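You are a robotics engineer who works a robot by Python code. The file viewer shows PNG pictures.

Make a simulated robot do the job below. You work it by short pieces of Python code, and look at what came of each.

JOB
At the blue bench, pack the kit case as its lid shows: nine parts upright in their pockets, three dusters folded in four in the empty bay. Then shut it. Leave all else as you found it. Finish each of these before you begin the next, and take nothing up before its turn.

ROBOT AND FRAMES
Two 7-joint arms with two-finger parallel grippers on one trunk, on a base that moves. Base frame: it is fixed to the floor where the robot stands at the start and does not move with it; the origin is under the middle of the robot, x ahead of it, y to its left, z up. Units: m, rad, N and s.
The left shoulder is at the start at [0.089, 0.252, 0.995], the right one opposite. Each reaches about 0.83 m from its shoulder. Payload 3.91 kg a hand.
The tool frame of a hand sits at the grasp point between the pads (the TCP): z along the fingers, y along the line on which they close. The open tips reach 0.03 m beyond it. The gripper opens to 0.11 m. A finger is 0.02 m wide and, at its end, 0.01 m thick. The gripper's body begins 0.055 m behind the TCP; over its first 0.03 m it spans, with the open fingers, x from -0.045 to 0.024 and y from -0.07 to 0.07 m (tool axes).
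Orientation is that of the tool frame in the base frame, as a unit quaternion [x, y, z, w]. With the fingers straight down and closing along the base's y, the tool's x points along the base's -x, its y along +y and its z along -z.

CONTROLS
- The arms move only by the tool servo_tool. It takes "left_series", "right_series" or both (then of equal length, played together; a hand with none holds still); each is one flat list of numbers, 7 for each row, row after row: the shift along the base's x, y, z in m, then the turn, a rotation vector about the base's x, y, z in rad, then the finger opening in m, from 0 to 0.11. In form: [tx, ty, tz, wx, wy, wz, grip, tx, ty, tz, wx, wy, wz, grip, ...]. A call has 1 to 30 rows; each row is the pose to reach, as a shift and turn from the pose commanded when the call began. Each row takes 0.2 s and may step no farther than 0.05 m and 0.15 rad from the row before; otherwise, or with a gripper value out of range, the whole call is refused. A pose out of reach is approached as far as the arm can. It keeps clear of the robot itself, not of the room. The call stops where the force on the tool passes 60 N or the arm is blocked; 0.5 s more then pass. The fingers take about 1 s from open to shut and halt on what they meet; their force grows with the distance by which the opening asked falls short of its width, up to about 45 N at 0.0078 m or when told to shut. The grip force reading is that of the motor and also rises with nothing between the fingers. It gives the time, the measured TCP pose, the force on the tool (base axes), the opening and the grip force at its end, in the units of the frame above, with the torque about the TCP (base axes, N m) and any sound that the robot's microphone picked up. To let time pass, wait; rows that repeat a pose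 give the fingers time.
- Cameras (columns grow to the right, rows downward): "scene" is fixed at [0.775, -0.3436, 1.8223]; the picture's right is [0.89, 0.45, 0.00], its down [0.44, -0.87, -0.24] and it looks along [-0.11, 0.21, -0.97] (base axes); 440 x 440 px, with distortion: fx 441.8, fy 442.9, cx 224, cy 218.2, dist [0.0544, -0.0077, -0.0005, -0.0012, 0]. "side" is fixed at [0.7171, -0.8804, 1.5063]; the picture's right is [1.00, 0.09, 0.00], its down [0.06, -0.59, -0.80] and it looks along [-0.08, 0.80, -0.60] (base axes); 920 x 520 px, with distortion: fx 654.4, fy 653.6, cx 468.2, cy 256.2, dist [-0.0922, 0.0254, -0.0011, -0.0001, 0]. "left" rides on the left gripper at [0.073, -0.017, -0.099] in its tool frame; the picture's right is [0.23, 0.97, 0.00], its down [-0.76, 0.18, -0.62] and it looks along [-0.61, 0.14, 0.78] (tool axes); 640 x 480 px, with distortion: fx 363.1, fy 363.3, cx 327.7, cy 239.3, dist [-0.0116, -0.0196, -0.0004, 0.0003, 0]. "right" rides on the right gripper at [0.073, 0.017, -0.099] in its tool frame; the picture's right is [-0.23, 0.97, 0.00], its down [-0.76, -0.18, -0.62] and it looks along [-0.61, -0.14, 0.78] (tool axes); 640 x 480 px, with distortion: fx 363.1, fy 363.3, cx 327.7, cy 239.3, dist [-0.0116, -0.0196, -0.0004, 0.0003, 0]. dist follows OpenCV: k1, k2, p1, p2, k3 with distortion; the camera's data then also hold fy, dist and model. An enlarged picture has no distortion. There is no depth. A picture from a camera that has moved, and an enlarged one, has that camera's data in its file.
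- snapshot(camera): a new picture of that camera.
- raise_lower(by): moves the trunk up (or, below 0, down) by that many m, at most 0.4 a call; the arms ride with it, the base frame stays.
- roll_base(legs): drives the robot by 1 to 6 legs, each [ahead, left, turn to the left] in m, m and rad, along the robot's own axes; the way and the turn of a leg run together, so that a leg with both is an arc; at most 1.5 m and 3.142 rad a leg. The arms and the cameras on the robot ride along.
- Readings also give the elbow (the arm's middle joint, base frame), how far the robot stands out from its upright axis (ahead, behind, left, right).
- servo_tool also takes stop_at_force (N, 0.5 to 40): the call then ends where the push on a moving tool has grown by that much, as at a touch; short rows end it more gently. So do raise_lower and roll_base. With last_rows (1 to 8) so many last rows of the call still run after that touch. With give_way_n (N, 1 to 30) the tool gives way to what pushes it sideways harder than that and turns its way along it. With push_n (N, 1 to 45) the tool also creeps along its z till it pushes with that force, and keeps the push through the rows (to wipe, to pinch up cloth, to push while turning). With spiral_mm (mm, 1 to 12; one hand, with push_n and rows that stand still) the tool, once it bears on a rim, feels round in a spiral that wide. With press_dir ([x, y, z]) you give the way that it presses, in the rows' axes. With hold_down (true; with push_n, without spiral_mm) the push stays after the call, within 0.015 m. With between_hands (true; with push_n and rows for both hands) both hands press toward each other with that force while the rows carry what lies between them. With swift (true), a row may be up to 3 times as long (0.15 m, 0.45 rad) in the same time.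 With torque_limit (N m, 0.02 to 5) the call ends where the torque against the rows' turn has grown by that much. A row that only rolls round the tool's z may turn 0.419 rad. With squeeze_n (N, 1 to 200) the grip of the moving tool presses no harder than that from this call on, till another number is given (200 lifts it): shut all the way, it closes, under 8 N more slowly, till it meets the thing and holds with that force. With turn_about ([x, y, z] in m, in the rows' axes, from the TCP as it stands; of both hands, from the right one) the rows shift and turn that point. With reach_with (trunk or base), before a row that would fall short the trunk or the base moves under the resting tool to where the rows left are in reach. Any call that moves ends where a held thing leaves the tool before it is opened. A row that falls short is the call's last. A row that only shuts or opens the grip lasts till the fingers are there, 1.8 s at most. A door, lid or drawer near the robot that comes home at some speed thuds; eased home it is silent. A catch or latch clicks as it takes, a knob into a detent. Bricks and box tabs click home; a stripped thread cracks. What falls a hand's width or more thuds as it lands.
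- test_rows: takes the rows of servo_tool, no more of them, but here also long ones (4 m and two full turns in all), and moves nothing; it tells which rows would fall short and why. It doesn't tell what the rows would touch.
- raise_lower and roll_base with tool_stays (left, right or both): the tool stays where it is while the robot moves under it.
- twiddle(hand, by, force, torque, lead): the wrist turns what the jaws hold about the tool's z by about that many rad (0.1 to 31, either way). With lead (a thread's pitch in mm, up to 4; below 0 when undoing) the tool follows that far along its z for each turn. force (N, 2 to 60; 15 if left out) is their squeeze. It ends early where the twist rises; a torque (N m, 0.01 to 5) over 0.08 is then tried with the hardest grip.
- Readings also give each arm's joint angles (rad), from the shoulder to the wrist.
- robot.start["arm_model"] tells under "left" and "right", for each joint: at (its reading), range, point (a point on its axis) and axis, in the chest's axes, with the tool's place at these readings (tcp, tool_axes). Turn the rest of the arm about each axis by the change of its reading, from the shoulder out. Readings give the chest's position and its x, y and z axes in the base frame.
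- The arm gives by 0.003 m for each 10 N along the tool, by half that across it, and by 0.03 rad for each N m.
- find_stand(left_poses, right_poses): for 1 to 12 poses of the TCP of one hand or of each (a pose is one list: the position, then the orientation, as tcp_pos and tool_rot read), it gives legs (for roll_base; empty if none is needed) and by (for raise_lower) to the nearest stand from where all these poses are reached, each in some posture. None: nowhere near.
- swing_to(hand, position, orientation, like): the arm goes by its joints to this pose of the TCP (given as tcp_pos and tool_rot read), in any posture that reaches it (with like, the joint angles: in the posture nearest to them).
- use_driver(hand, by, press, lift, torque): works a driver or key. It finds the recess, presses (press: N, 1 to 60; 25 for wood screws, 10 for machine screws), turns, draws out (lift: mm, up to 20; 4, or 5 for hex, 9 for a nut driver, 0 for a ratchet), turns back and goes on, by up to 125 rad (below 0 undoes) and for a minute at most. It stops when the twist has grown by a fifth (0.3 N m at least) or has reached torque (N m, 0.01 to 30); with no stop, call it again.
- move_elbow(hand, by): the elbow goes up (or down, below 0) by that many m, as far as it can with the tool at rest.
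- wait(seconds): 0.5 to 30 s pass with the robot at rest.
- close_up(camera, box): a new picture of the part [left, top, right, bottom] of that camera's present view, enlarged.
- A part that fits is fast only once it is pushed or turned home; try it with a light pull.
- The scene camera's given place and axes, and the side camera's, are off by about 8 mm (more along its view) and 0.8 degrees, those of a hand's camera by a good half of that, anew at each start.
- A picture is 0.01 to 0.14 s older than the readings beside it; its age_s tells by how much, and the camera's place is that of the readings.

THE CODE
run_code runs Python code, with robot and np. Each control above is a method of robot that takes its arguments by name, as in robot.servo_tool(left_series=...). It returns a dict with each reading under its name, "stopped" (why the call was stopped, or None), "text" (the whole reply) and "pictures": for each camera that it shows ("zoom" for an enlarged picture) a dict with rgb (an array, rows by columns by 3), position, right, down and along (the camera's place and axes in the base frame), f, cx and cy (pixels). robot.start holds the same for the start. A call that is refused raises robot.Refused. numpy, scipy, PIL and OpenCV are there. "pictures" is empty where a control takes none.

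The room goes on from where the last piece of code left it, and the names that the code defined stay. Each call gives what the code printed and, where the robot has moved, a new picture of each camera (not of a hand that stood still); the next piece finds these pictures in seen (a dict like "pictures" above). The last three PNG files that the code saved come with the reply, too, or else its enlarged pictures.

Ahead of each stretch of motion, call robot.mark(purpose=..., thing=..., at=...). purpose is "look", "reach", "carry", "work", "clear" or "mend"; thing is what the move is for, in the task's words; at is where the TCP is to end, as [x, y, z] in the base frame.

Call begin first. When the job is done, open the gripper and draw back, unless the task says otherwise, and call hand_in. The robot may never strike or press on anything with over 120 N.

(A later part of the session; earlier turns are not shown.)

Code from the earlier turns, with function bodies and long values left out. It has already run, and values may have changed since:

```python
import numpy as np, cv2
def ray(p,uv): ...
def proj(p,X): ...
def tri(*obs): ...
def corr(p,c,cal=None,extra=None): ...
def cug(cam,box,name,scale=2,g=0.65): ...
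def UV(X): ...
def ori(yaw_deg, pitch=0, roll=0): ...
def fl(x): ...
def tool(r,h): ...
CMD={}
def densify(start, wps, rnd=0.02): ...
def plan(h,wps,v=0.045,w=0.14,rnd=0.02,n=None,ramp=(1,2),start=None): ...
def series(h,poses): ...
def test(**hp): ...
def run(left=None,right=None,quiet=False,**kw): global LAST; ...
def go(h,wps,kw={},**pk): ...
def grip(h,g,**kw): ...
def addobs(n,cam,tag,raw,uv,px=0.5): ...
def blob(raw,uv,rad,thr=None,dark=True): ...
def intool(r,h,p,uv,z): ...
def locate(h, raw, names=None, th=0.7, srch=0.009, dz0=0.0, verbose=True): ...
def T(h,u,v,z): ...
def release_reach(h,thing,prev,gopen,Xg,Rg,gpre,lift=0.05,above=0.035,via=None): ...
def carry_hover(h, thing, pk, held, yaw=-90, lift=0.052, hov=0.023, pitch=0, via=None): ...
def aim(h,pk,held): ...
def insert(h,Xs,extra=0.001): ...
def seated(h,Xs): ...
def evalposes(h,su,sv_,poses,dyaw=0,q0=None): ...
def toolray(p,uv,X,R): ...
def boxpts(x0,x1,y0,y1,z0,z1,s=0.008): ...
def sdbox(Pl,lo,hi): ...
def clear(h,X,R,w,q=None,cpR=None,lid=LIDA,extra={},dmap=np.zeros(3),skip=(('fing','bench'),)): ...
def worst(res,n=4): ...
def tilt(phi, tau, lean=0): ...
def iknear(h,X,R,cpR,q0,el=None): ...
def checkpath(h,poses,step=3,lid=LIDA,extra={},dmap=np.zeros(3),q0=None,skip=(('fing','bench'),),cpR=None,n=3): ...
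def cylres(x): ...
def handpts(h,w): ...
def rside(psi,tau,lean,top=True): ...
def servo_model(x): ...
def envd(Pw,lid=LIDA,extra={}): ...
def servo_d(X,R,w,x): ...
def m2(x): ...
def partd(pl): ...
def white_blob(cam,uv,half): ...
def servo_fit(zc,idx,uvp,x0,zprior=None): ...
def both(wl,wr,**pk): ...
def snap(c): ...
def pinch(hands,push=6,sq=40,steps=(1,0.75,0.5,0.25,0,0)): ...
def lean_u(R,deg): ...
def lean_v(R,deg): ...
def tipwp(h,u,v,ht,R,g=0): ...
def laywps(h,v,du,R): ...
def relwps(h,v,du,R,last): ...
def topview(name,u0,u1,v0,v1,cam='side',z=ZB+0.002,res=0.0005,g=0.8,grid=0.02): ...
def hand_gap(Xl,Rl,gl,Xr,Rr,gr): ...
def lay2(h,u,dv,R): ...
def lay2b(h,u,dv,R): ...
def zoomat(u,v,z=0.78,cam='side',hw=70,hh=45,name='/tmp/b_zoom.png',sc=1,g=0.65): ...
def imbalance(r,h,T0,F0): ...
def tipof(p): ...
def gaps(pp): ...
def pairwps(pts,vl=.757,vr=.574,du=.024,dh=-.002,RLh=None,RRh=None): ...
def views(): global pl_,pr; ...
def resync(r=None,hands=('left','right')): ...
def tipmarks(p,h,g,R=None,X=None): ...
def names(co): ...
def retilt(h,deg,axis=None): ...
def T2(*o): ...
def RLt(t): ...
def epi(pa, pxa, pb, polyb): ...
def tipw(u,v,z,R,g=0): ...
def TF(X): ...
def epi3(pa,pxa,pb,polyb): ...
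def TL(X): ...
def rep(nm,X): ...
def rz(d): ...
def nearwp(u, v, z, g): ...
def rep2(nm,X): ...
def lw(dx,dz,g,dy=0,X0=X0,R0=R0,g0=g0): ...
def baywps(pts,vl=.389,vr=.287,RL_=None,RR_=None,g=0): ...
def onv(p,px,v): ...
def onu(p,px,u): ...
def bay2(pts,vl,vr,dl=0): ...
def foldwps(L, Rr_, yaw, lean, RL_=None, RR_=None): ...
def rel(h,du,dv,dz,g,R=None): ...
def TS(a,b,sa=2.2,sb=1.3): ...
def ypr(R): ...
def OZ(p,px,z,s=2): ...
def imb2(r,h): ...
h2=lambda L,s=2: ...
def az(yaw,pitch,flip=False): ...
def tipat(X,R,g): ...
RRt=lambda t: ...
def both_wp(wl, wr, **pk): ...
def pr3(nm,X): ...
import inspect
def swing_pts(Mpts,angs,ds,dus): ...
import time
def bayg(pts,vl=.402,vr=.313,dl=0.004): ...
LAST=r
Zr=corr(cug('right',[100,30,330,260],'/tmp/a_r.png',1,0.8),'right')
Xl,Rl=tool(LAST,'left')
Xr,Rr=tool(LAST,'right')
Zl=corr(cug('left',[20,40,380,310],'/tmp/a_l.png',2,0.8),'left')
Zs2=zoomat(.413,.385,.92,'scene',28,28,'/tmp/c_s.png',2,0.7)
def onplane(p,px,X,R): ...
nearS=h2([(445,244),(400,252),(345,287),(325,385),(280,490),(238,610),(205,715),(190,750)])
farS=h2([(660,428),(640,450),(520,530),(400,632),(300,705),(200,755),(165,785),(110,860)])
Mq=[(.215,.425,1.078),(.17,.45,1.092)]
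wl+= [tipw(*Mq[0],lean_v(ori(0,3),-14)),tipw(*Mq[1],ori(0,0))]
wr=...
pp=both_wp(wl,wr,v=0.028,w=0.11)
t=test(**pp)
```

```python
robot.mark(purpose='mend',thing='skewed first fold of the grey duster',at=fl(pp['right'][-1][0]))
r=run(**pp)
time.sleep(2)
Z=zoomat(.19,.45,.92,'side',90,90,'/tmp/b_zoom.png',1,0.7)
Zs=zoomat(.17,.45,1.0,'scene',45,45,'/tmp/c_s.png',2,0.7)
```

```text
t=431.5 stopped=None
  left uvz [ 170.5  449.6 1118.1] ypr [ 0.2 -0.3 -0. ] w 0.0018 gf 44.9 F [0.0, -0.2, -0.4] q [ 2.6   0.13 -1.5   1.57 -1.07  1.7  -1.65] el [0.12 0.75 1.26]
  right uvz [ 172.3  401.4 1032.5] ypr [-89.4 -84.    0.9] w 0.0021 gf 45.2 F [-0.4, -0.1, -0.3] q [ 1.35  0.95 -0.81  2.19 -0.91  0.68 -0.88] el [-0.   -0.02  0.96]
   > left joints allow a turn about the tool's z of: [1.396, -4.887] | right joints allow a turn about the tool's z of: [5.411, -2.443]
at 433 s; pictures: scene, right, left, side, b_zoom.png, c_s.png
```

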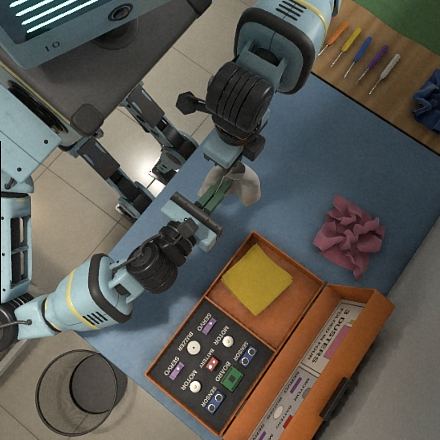

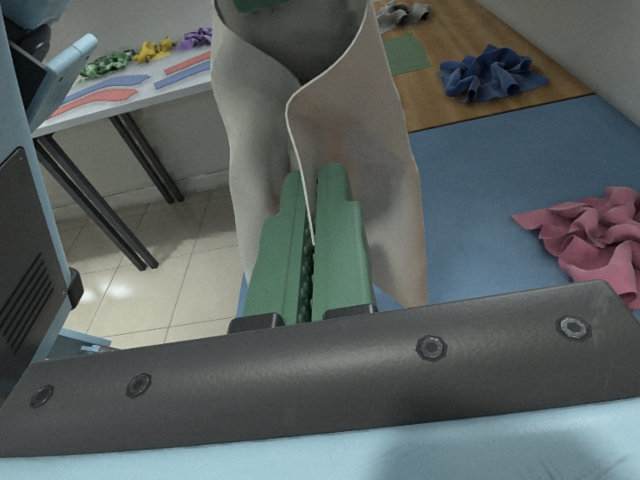

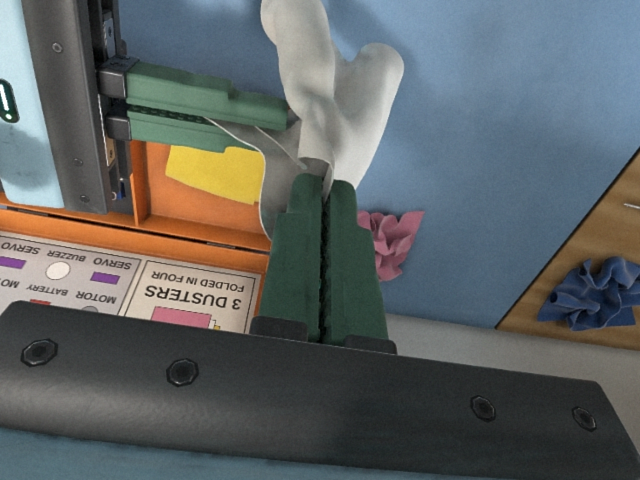

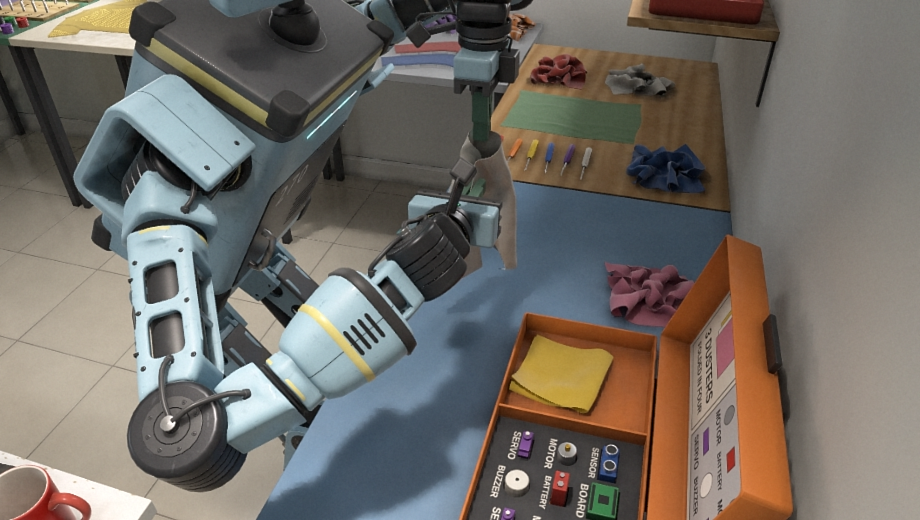

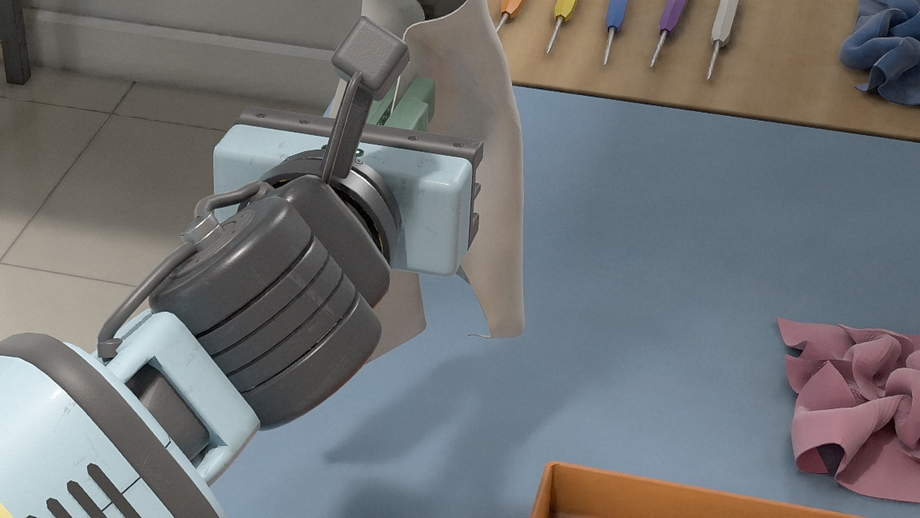

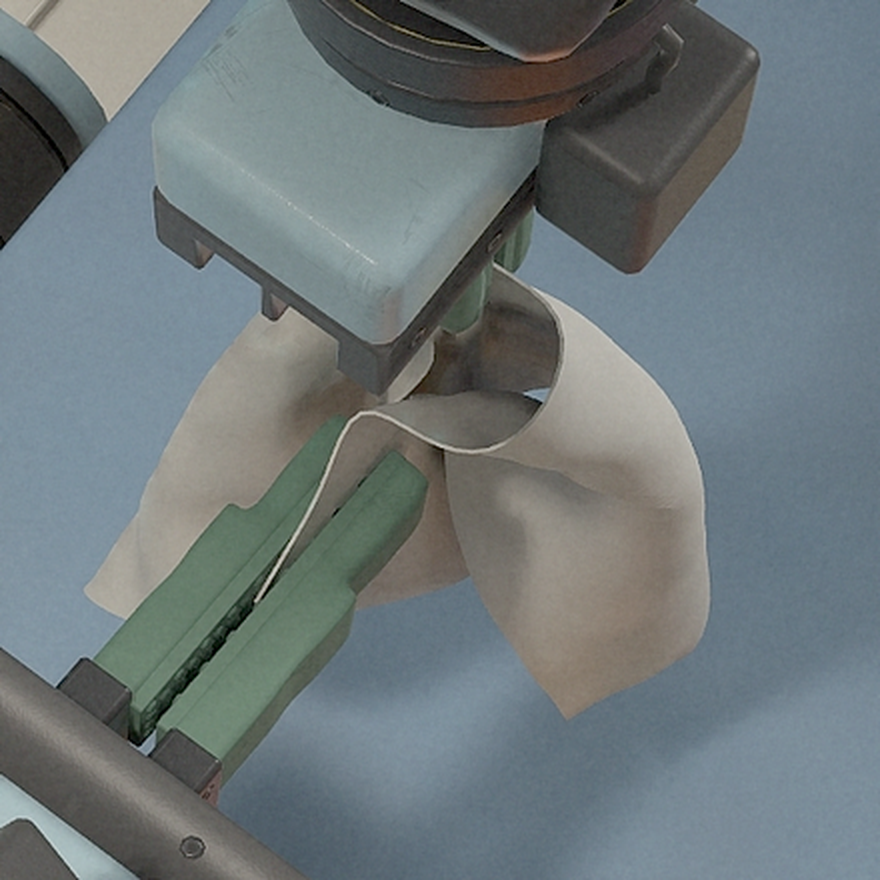

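```python
def tentwp(u,v,z,du=0,dv=-.03,dz=-.064,t=78,p=0,g=0):
    return tipw(u,v,z,ori(0,p)),tipw(u+du,v+dv,z+dz,RRt(t),g)
for name,pts in dict(a=[(.168,.45,1.04),(.165,.40,.97),(.165,.30,.925)],b=[(.168,.53,1.07),(.165,.53,1.02),(.165,.47,.96),(.165,.39,.925)]).items():
    w_=[tentwp(*p) for p in pts]; pp=both_wp([a for a,b in w_],[b for a,b in w_],v=0.03)
    print(name,len(pp['left']),test(**pp)); checkpath('right',pp['right'],3,n=2); checkpath('left',pp['left'],4,n=1)
```

```text
a 10 left hand would fall short: row 9, 10 (row 9: the arm would meet the robot's body; short by 0.011 m and 0.0 rad; no clear posture reaches the last pose from here; it does with the base -0.071 m ahead and -0.071 to the left; it does with the tool turned by [-0.524, 0.087, 0.0] rad about the base axes; with reach_with the robot looks for a place from which the rows are in reach)
0 [ 171.  400. 1014.] e0.000 m0.33 el [-0.01 -0.03  0.96] [('elbow-bench', 137), ('upper-bench', 142)]
3 [166. 365. 941.] e0.000 m0.38 el [-0.05 -0.04  0.95] [('body-case', 121), ('elbow-bench', 130)]
6 [165. 300. 892.] e0.000 m0.50 el [-0.09 -0.06  0.96] [('body-case', 81), ('body-bench', 91)]
9 [165. 244. 866.] e0.000 m0.62 el [-0.11 -0.07  0.97] [('body-case', 57), ('body-bench', 65)]
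0 [ 169.  450. 1100.] e0.000 m0.35 el [0.12 0.75 1.25] [('elbow-shelf', 185)]
4 [ 165.  403. 1005.] e0.000 m0.41 el [0.14 0.71 1.21] [('fing-case', 188)]
8 [165. 310. 956.] e0.000 m0.12 el [0.13 0.62 1.17] [('fing-case', 145)]
9 [165. 300. 951.] e0.000 m0.09 el [0.13 0.61 1.17] [('fing-case', 141)]
b 12 every row is in reach
0 [ 171.  419. 1028.] e0.000 m0.32 el [ 0.01 -0.02  0.97] [('elbow-bench', 138), ('upper-bench', 143)]
3 [167. 473. 990.] e0.000 m0.33 el [0.04 0.01 0.96] [('elbow-bench', 136), ('upper-bench', 141)]
6 [165. 436. 923.] e0.000 m0.38 el [-0.   -0.01  0.93] [('elbow-bench', 106), ('body-case', 107)]
9 [165. 365. 880.] e0.000 m0.46 el [-0.06 -0.04  0.93] [('body-case', 70), ('body-bench', 79)]
11 [165. 334. 866.] e0.000 m0.51 el [-0.07 -0.04  0.94] [('body-case', 57), ('body-bench', 65)]
0 [ 170.  468. 1113.] e0.000 m0.32 el [0.12 0.77 1.25] [('elbow-shelf', 182)]
4 [ 166.  525. 1050.] e0.000 m0.41 el [0.12 0.83 1.22] [('elbow-shelf', 150)]
8 [165. 447. 976.] e0.000 m0.54 el [0.15 0.75 1.19] [('elbow-shelf', 157)]
11 [165. 390. 951.] e0.000 m0.37 el [0.15 0.7  1.17] [('fing-case', 141)]
at 433 s; pictures: scene, side
```

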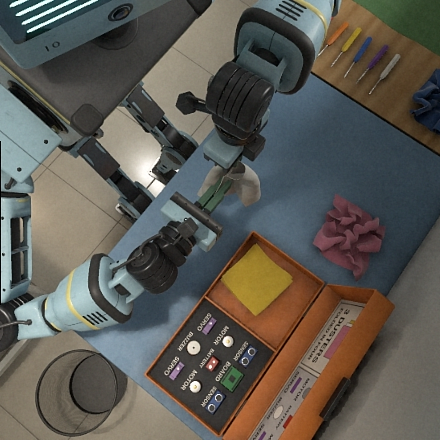

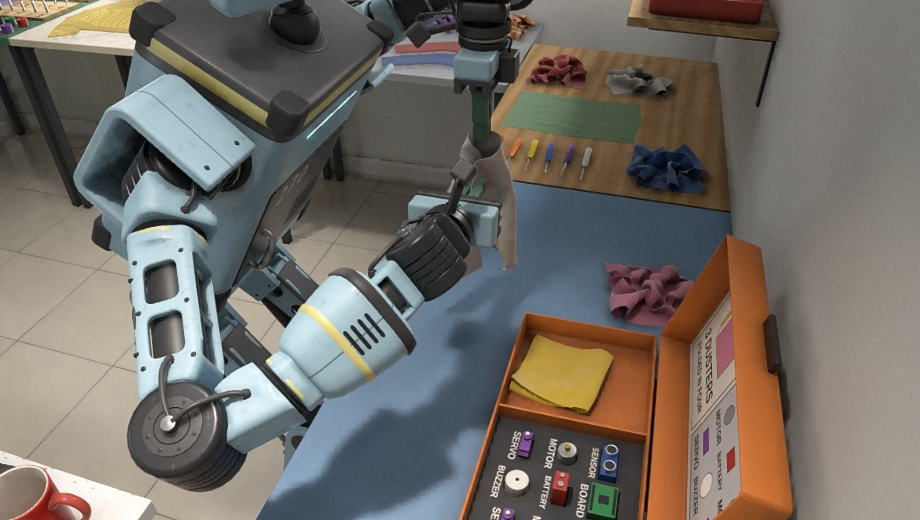

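```python
w_=[tentwp(.168,.565,1.075,dv=-.028),tentwp(.168,.575,1.03,dv=-.035,dz=-.06),tentwp(.168,.51,.965,dv=-.038,dz=-.06),tentwp(.168,.42,.922,dv=-.028,dz=-.066,t=80)]
pp=both_wp([a for a,b in w_],[b for a,b in w_],v=0.03)
t=test(**pp); print(len(pp['left']),t,gaps(pp)[::3]); assert 'every row' in t
robot.mark(purpose='mend',thing='skewed first fold of the grey duster',at=fl(pp['right'][-1][0]))
r=run(**pp)
time.sleep(1.5)
Z=zoomat(.17,.47,.85,'side',80,60,'/tmp/b_zoom.png',1,0.7)
Zs=zoomat(.17,.46,.85,'scene',50,50,'/tmp/c_s.png',2,0.7)
```

```text
14 every row is in reach [(53, 66), (55, 69), (55, 69), (56, 70), (58, 71)]
t=436.1 stopped=None
  left uvz [168.3 418.4 947.7] ypr [ 0.2 -0.3 -0.3] w 0.0018 gf 44.8 F [0.0, -0.3, 0.0] q [ 2.33  0.06 -1.68  1.7  -1.35  1.45 -1.52] el [0.15 0.73 1.17]
  right uvz [168.1 365.1 860.4] ypr [-90.  -79.7  -0. ] w 0.0021 gf 44.7 F [-0.4, 0.3, -0.1] q [ 1.    0.96 -0.85  1.99 -0.84  0.78 -1.41] el [-0.06 -0.03  0.92]
   > left joints allow a turn about the tool's z of: [1.396, -4.887] | right joints allow a turn about the tool's z of: [5.76, -1.745]
at 436 s; pictures: scene, right, left, side, b_zoom.png, c_s.png
```

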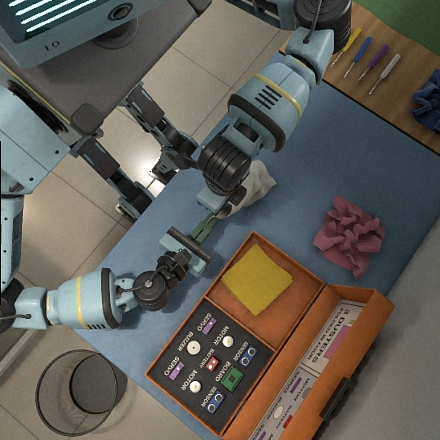

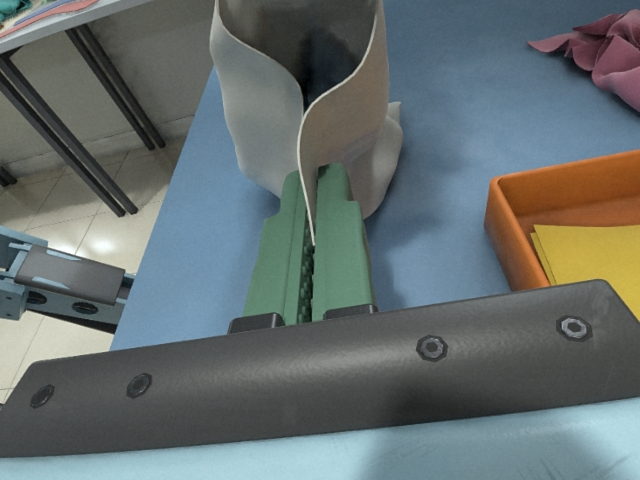

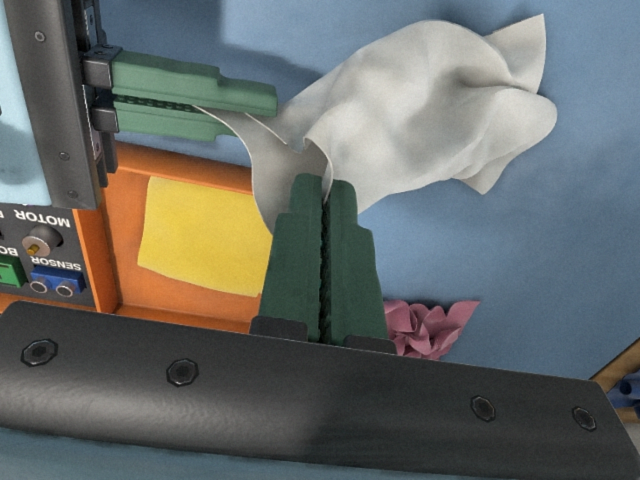

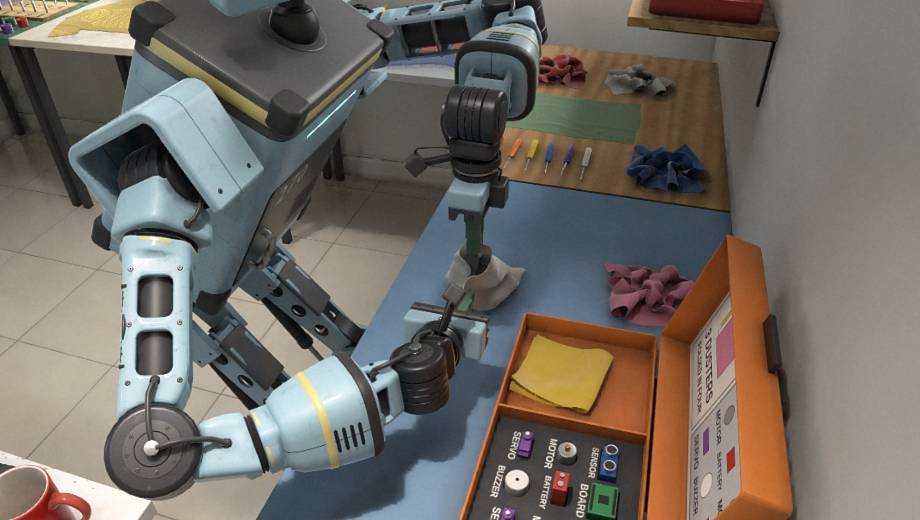

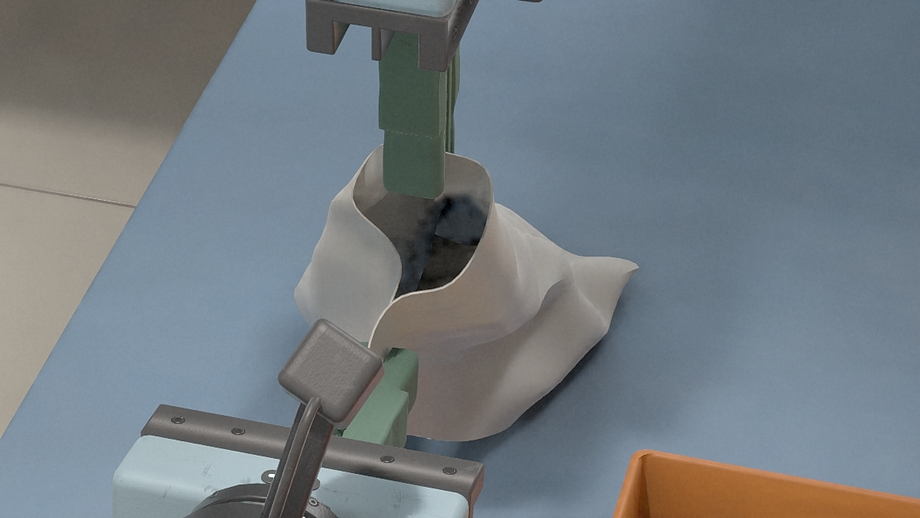

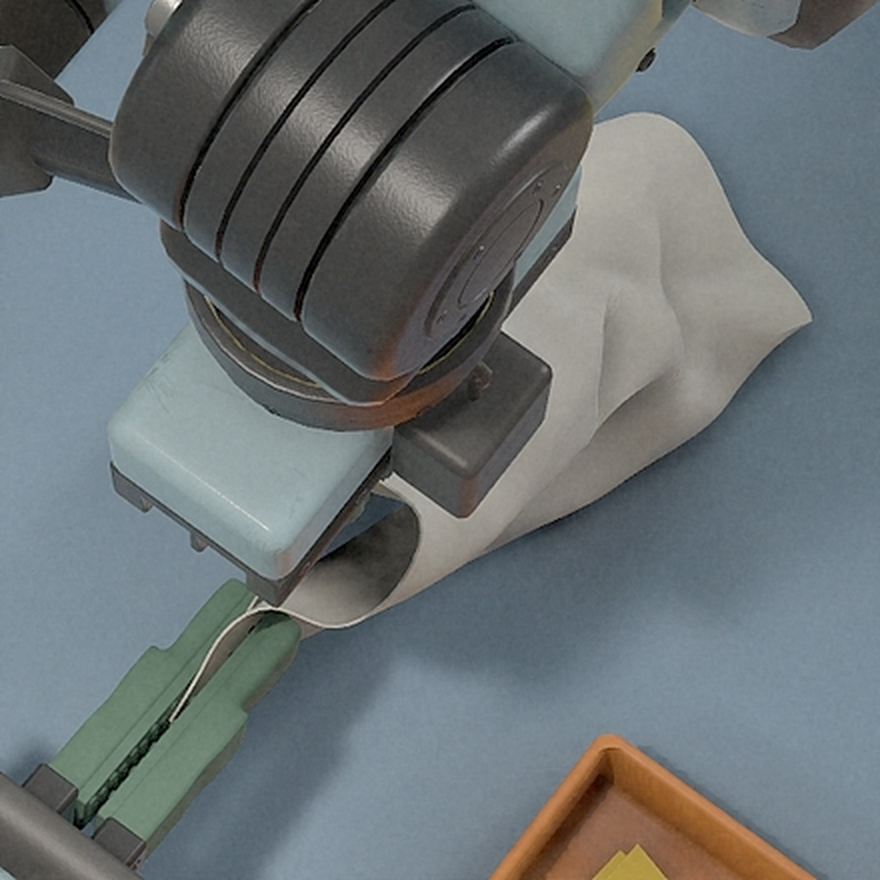

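```python
r=run(right=[[CMD['right'][0],CMD['right'][1],0.009]]*2)
time.sleep(1.5)
def lookslot():
    global Xl,Rl,Xr,Rr,Zl,Zr,Zs,Z
    Xl,Rl=tool(LAST,'left'); Xr,Rr=tool(LAST,'right')
    p=snap('left'); q=proj(p,[Xr+Rr.apply([0,0,0.01])])[0]
    b=[max(q[0]-110,0),max(q[1]-75,0)]; Zl=corr(cug('left',fl([b[0],b[1],b[0]+240,b[1]+180]),'/tmp/a_l.png',2,0.8),'left')
    Zr=corr(cug('right',[170,60,470,300],'/tmp/b_r.png',2,0.8),'right')
    t=UV(Xr+Rr.apply([0,0,0.02])); Zs=zoomat(*t,'scene',25,25,'/tmp/c_s.png',2,0.7)
lookslot()
```

```text
t=437.1 stopped=None
  right uvz [167.7 364.6 860.4] ypr [-91.8 -80.1  -2. ] w 0.0080 gf 0.0 F [-0.2, 0.1, -0.2] q [ 0.99  0.96 -0.84  1.99 -0.83  0.78 -1.42] el [-0.06 -0.03  0.92]
   > right joints allow a turn about the tool's z of: [5.76, -1.745]
at 437 s; pictures: scene, right, side, a_l.png, b_r.png, c_s.png
```

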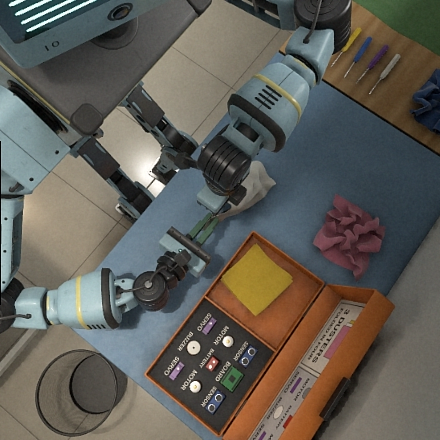

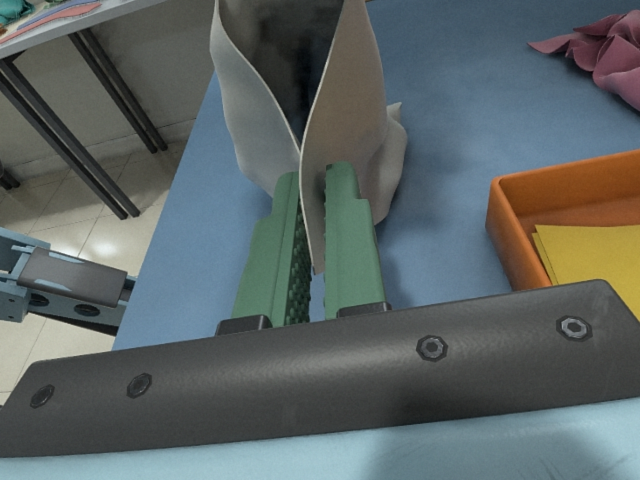

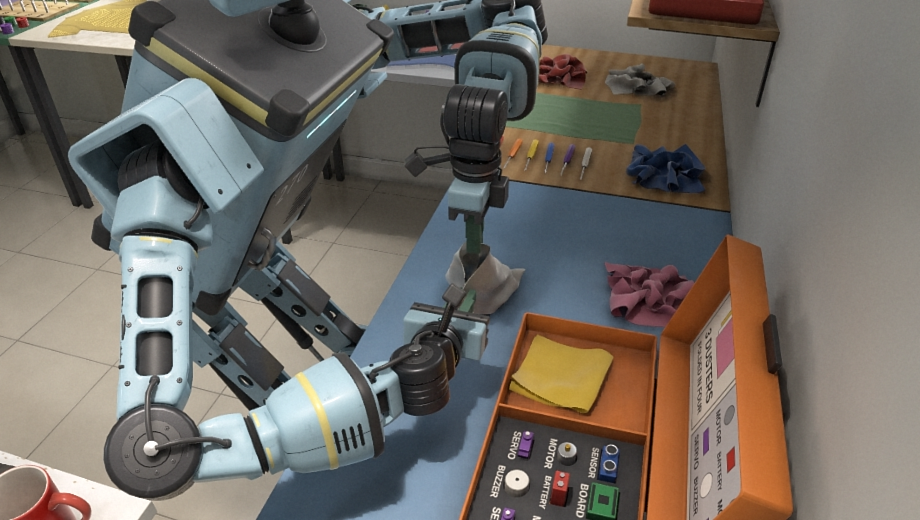

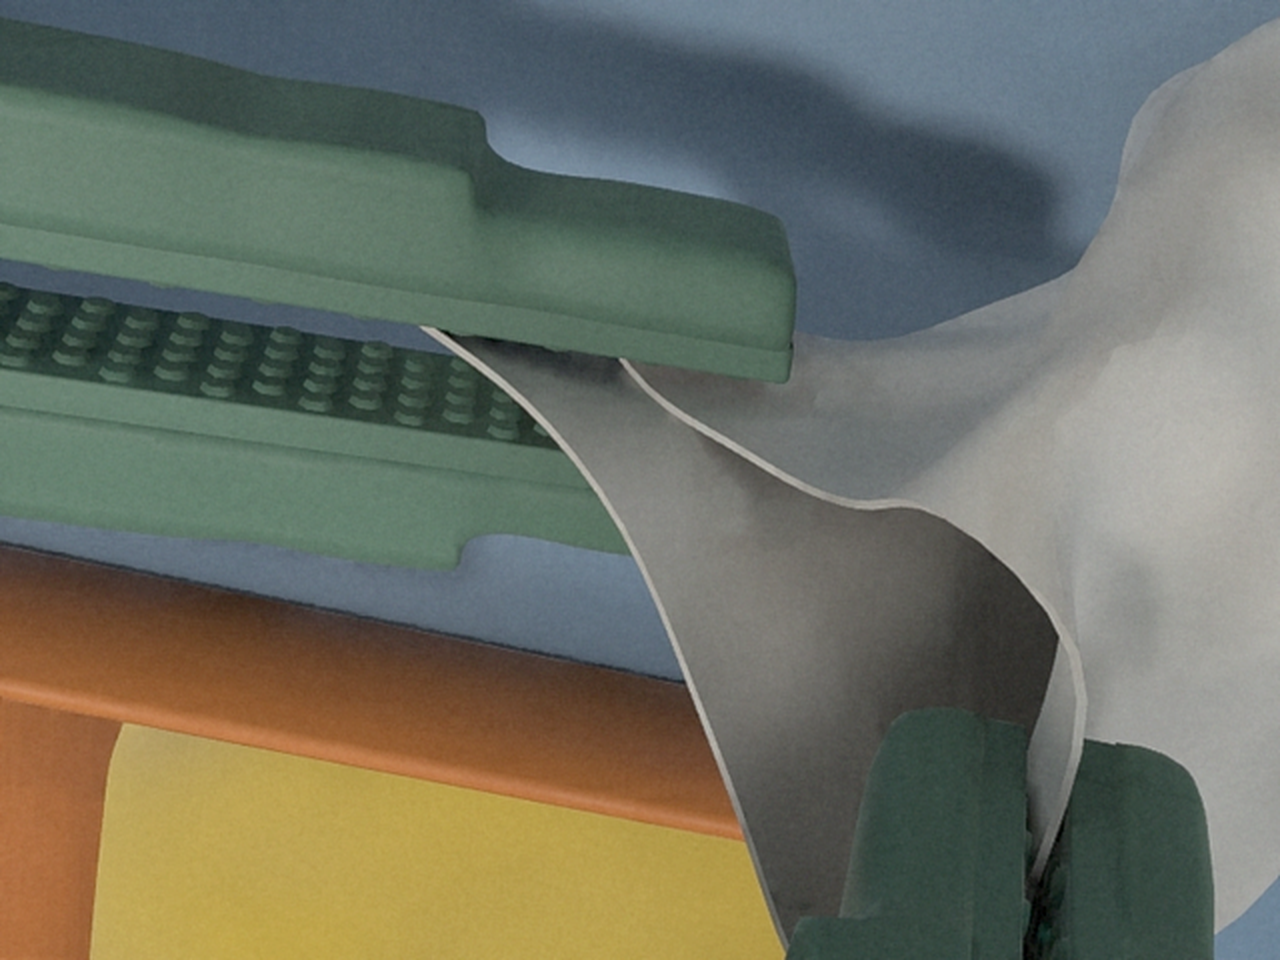

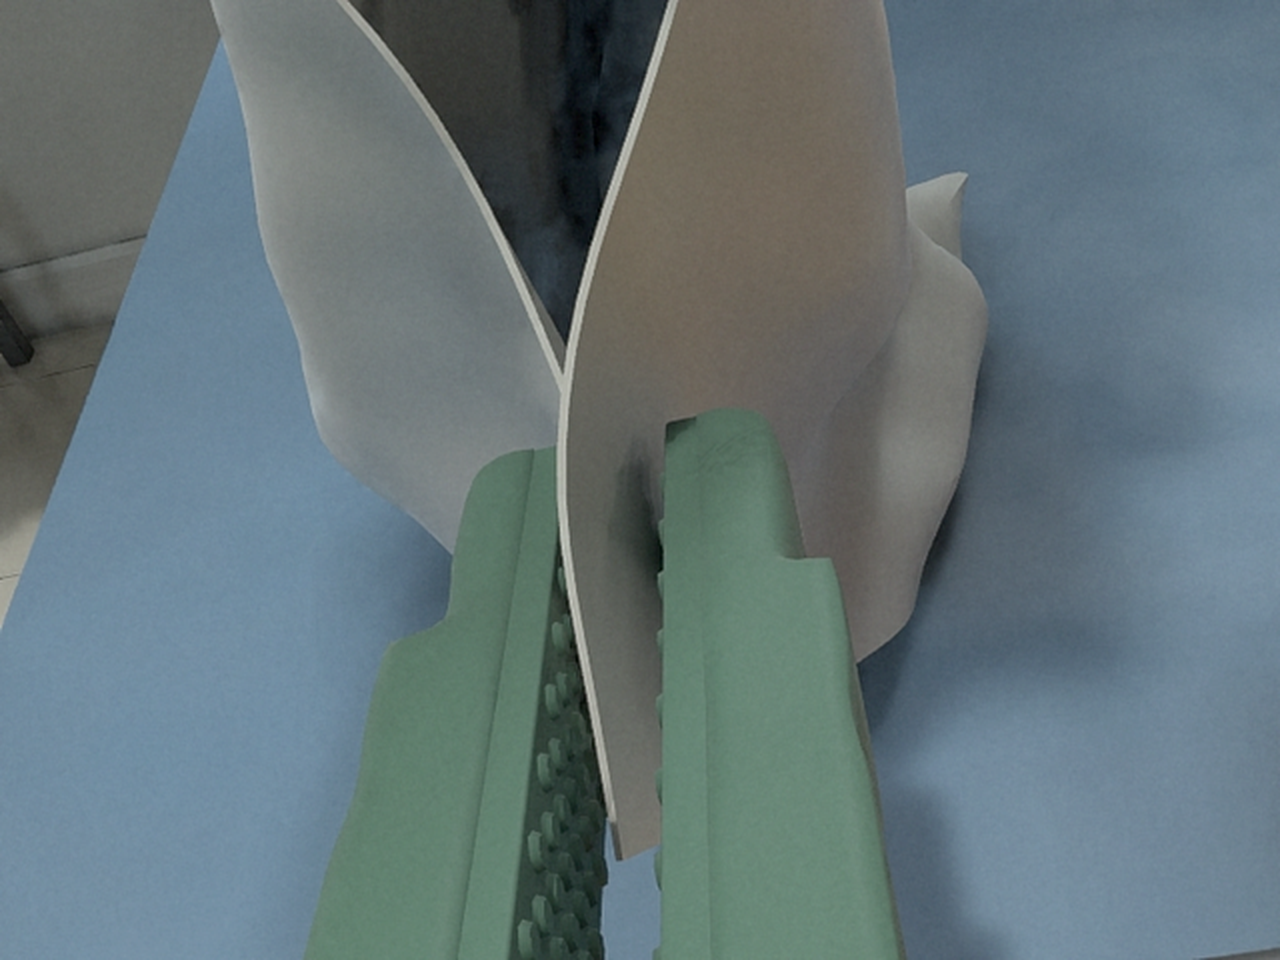

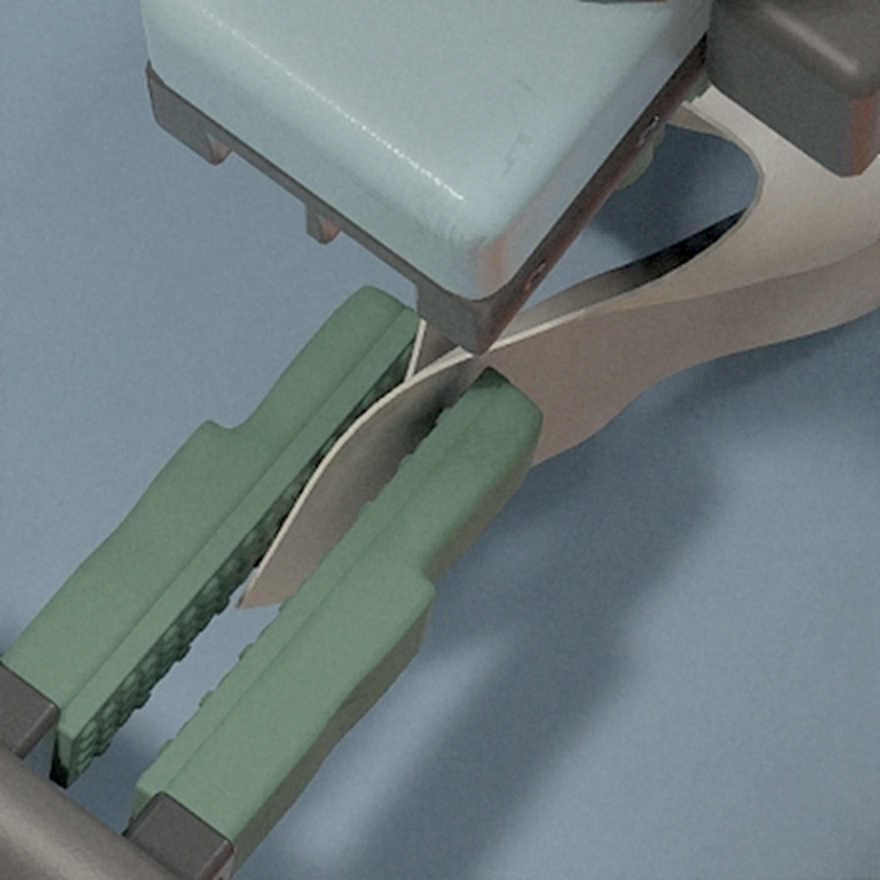

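```python
Z=zoomat(.17,.40,.885,'side',40,32,'/tmp/d_side.png',1,0.7)
Ar=h2([(675,0),(640,110),(600,230),(570,350),(562,450),(570,560),(590,700),(612,820),(622,858)])
Br=h2([(340,0),(390,55),(440,130),(490,215),(530,305),(565,385)])
def TRr(X): return np.round(Rr.inv().apply(X-Xr)*1000,1)
print('A corner',T2((Zr,(622/2,858/2)),(Zs,(241/2,607/2))),TRr(tri((Zr,(622/2,858/2)),(Zs,(241/2,607/2)))[0]))
for px in h2([(425,328),(500,385),(570,450),(625,540),(680,660),(740,820),(785,950)]):
    X=epi3(Zl,px,Zr,Ar); print('A',px,np.round(UV(X)*1000),TRr(X),tri((Zl,px),(Zr,proj(Zr,[X])[0]))[1])
for px in h2([(622,360),(660,400),(720,440),(790,480),(860,505),(930,512),(1000,555),(1060,630)]):
    X=epi3(Zl,px,Zr,Br); print('B',px,np.round(UV(X)*1000),TRr(X),tri((Zl,px),(Zr,proj(Zr,[X])[0]))[1])
print('tip seen by left',onplane(Zl,(790/2,382/2),Xr,Rr))
```

```text
A corner (array([161., 353., 848.]), [0.0022, 0.0022]) [-14.   -6.3  -9.4]
A (212.5, 164.0) [164. 358. 858.] [-3.7 -3.7 -6.1] [0.0, 0.0]
A (250.0, 192.5) [164. 367. 867.] [ 6.4 -3.3  1.3] [0.0, 0.0]
A (285.0, 225.0) [166. 375. 875.] [16.  -2.1  7.9] [0.0, 0.0]
A (312.5, 270.0) [169. 382. 883.] [25.3  1.4 13.2] [0.0, 0.0]
A (340.0, 330.0) [175. 389. 892.] [34.9  7.4 18.4] [0.0, 0.0]
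A (370.0, 410.0) [183. 396. 901.] [45.5 15.1 24.1] [0.0006, 0.0006]
A (392.5, 475.0) [187. 400. 903.] [48.5 19.4 27.9] [0.0035, 0.0035]
B (311.0, 180.0) [162. 381. 875.] [17.3 -6.2 13.6] [0.0027, 0.0027]
B (330.0, 200.0) [163. 384. 874.] [17.  -5.  16.6] [0.0017, 0.0017]
B (360.0, 220.0) [164. 389. 872.] [15.9 -3.9 21.6] [0.0006, 0.0006]
B (395.0, 240.0) [163. 395. 877.] [21.7 -4.8 27.3] [0.0, 0.0]
B (430.0, 252.5) [160. 402. 885.] [30.5 -7.3 32.4] [0.0, 0.0]
B (465.0, 256.0) [157. 408. 890.] [ 36.5 -10.3  37.4] [0.0, 0.0]
B (500.0, 277.5) [153. 413. 902.] [ 48.8 -14.5  40.5] [0.0007, 0.0007]
B (530.0, 315.0) [155. 417. 902.] [ 49.9 -12.8  45. ] [0.0024, 0.0024]
tip seen by left [-14.9   0.   30.2]
at 437 s; pictures: d_side.png
```

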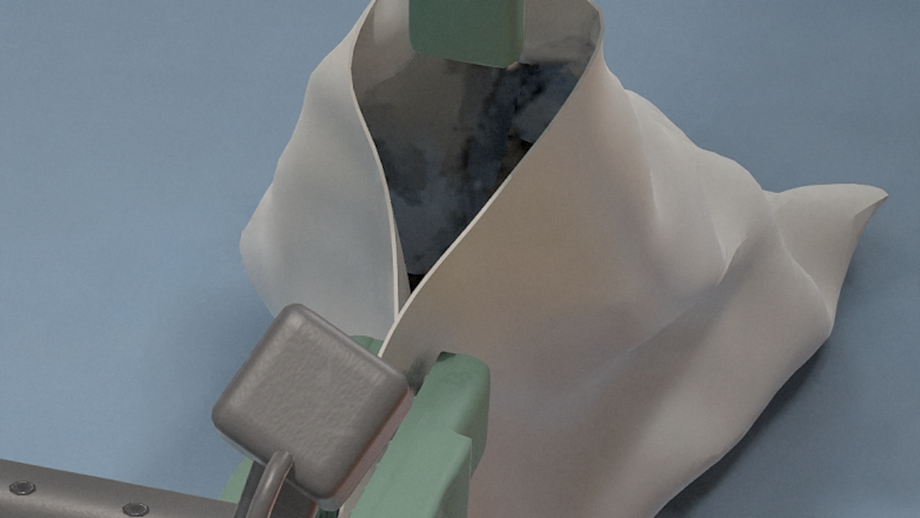

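```python
tl=UV(tipof(CMD['left'])); print(tl)
pl=plan('left',[tipw(*tl,ori(18,-18))],w=0.1)
t=test(left=pl); print(len(pl),t,int(1000*hand_gap(*pl[-1],*CMD['right'])[0])); assert 'every row' in t
checkpath('left',pl,9,n=2)
robot.mark(purpose='mend',thing='even the two corners of the grey duster',at=fl(pl[-1][0]))
r=run(left=pl); time.sleep(1.5); lookslot()
```

```text
[0.168 0.42  0.922]
6 every row is in reach 56
0 [169. 420. 948.] e0.000 m0.47 el [0.15 0.73 1.17] [('fing-case', 136), ('elbow-shelf', 168)]
5 [176. 423. 947.] e0.000 m0.50 el [0.16 0.74 1.14] [('fing-case', 133), ('elbow-shelf', 157)]
t=438.9 stopped=None
  left uvz [175.7 422.  946.8] ypr [ 18.2 -17.9   0.3] w 0.0018 gf 45.0 F [-0.6, 0.3, -0.4] q [ 2.23  0.1  -1.63  1.53 -1.13  1.48 -1.42] el [0.16 0.74 1.14]
   > left joints allow a turn about the tool's z of: [1.571, -4.712]
at 439 s; pictures: scene, left, side, a_l.png, b_r.png, c_s.png
```

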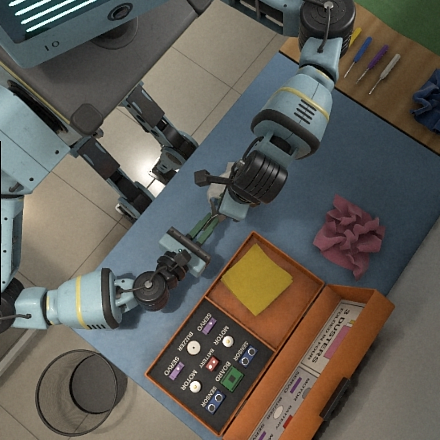

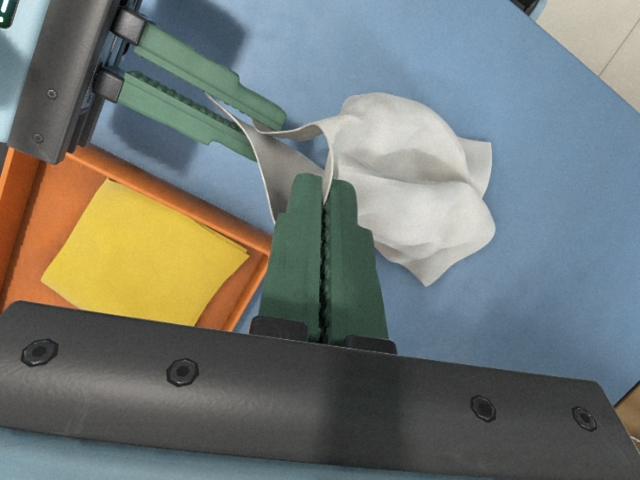

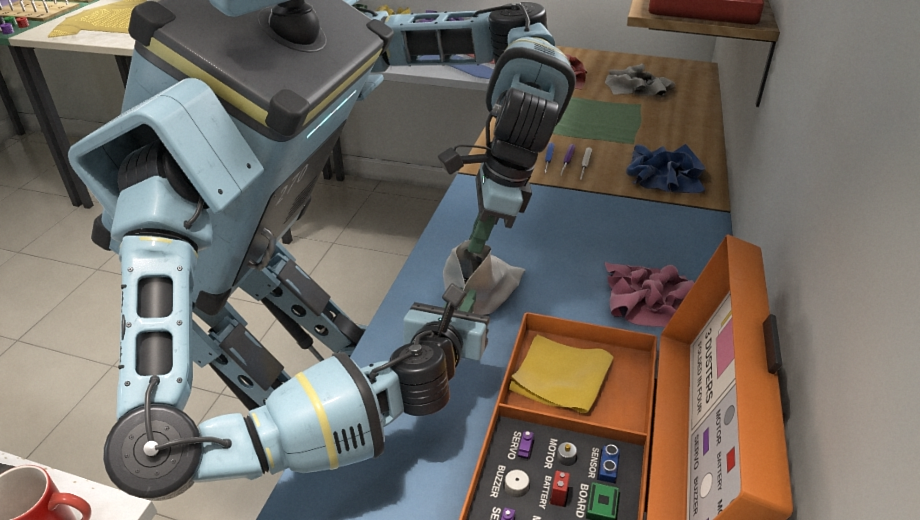

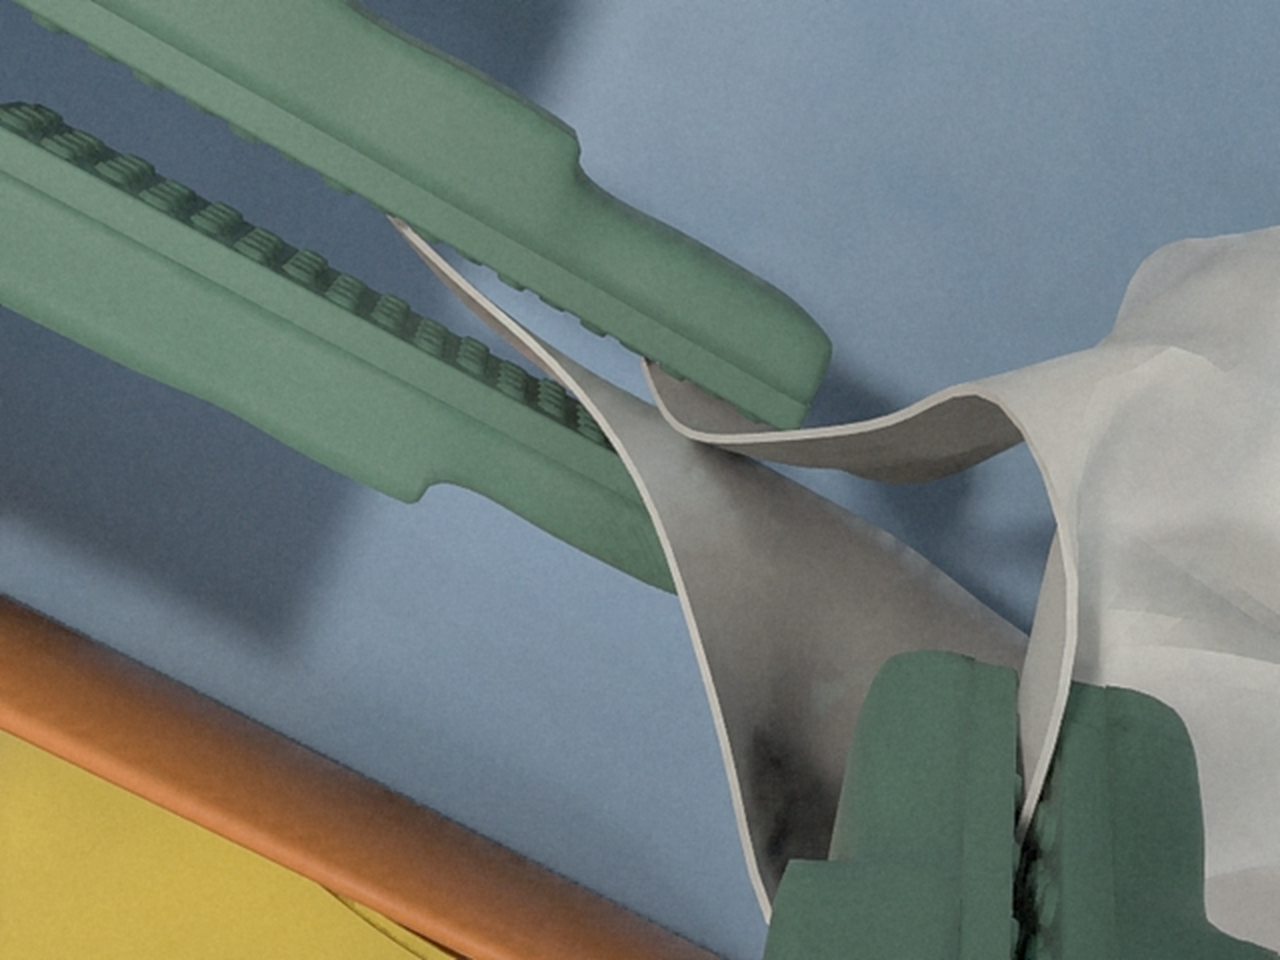

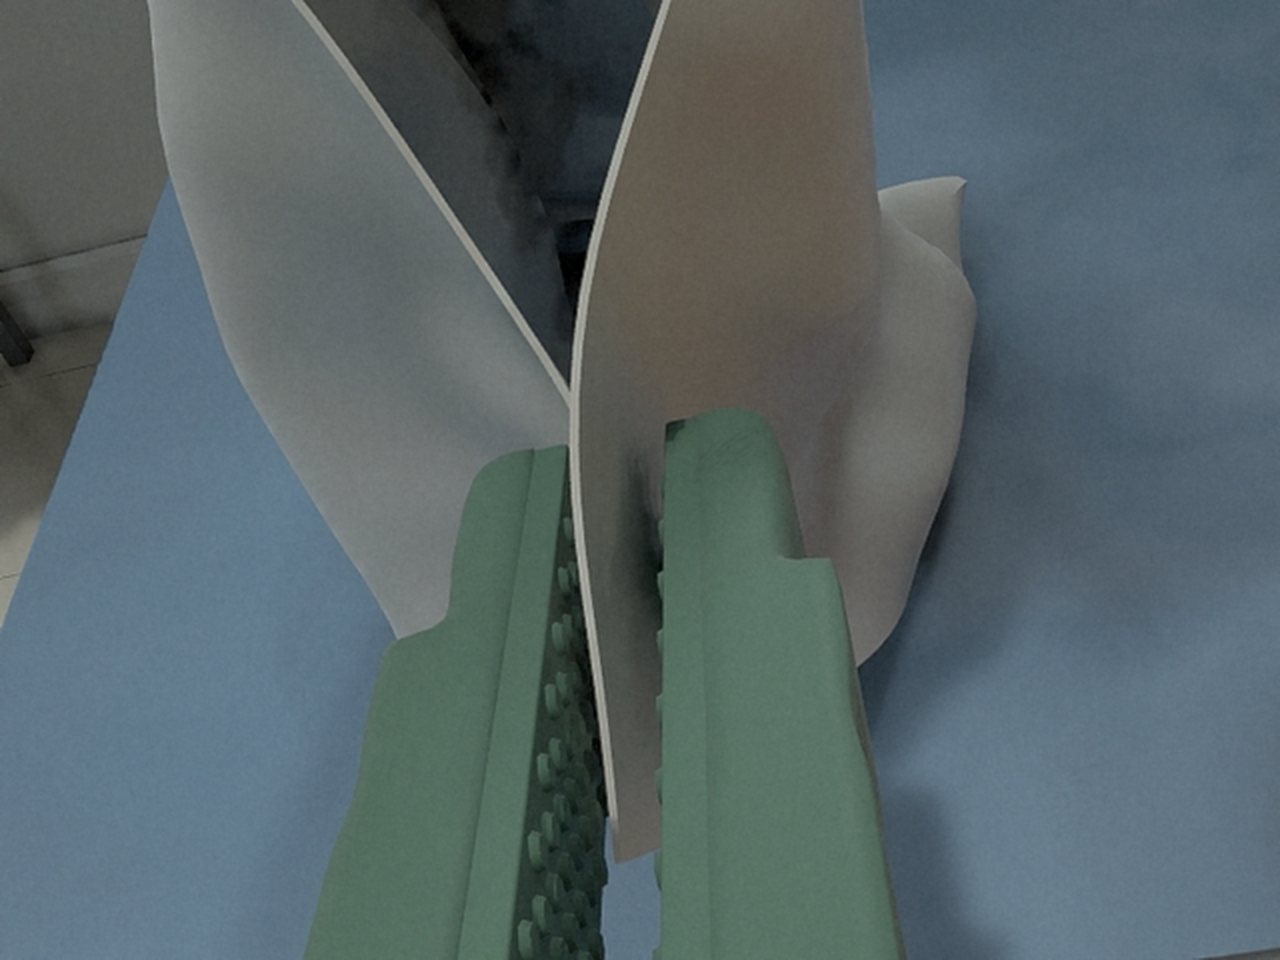

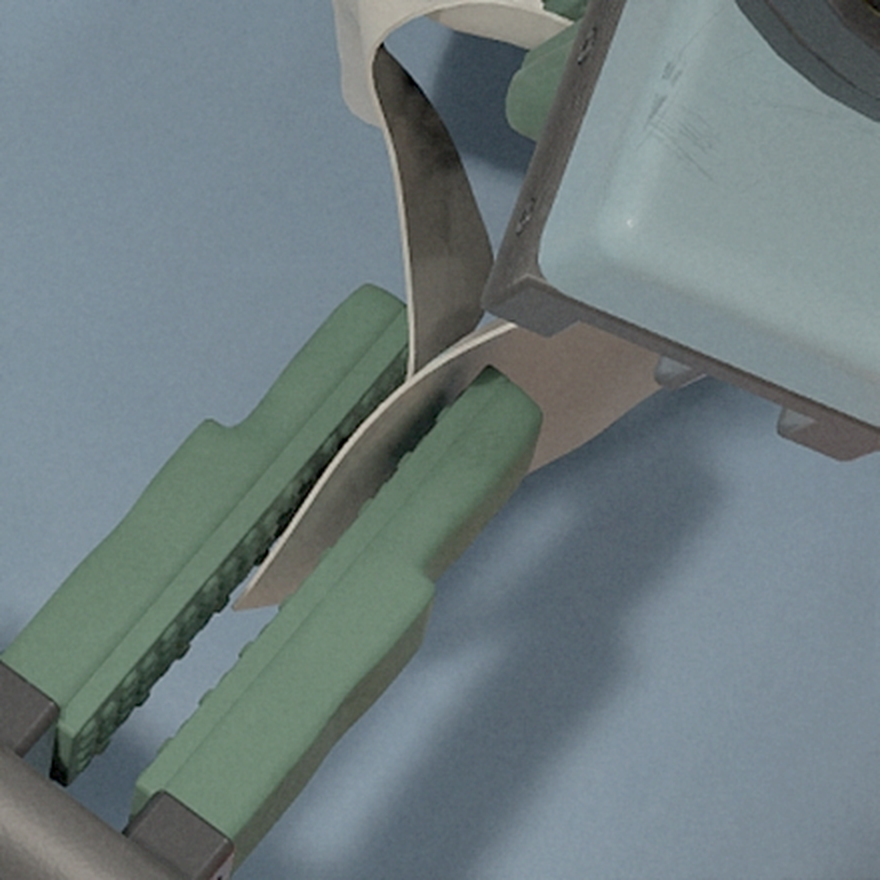

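```python
pr=plan('right',[rel('right',0,-.009,.001,0.009)],v=0.006)
r=run(right=pr); time.sleep(1); lookslot()
```

```text
t=439.9 stopped=None
  right uvz [168.3 356.3 861.3] ypr [-91.2 -80.1  -1.2] w 0.0080 gf 0.1 F [-0.4, 0.3, -0.1] q [ 0.98  0.98 -0.83  1.98 -0.81  0.8  -1.43] el [-0.07 -0.03  0.92]
   > right joints allow a turn about the tool's z of: [5.585, -1.745]
at 440 s; pictures: scene, right, side, a_l.png, b_r.png, c_s.png
```

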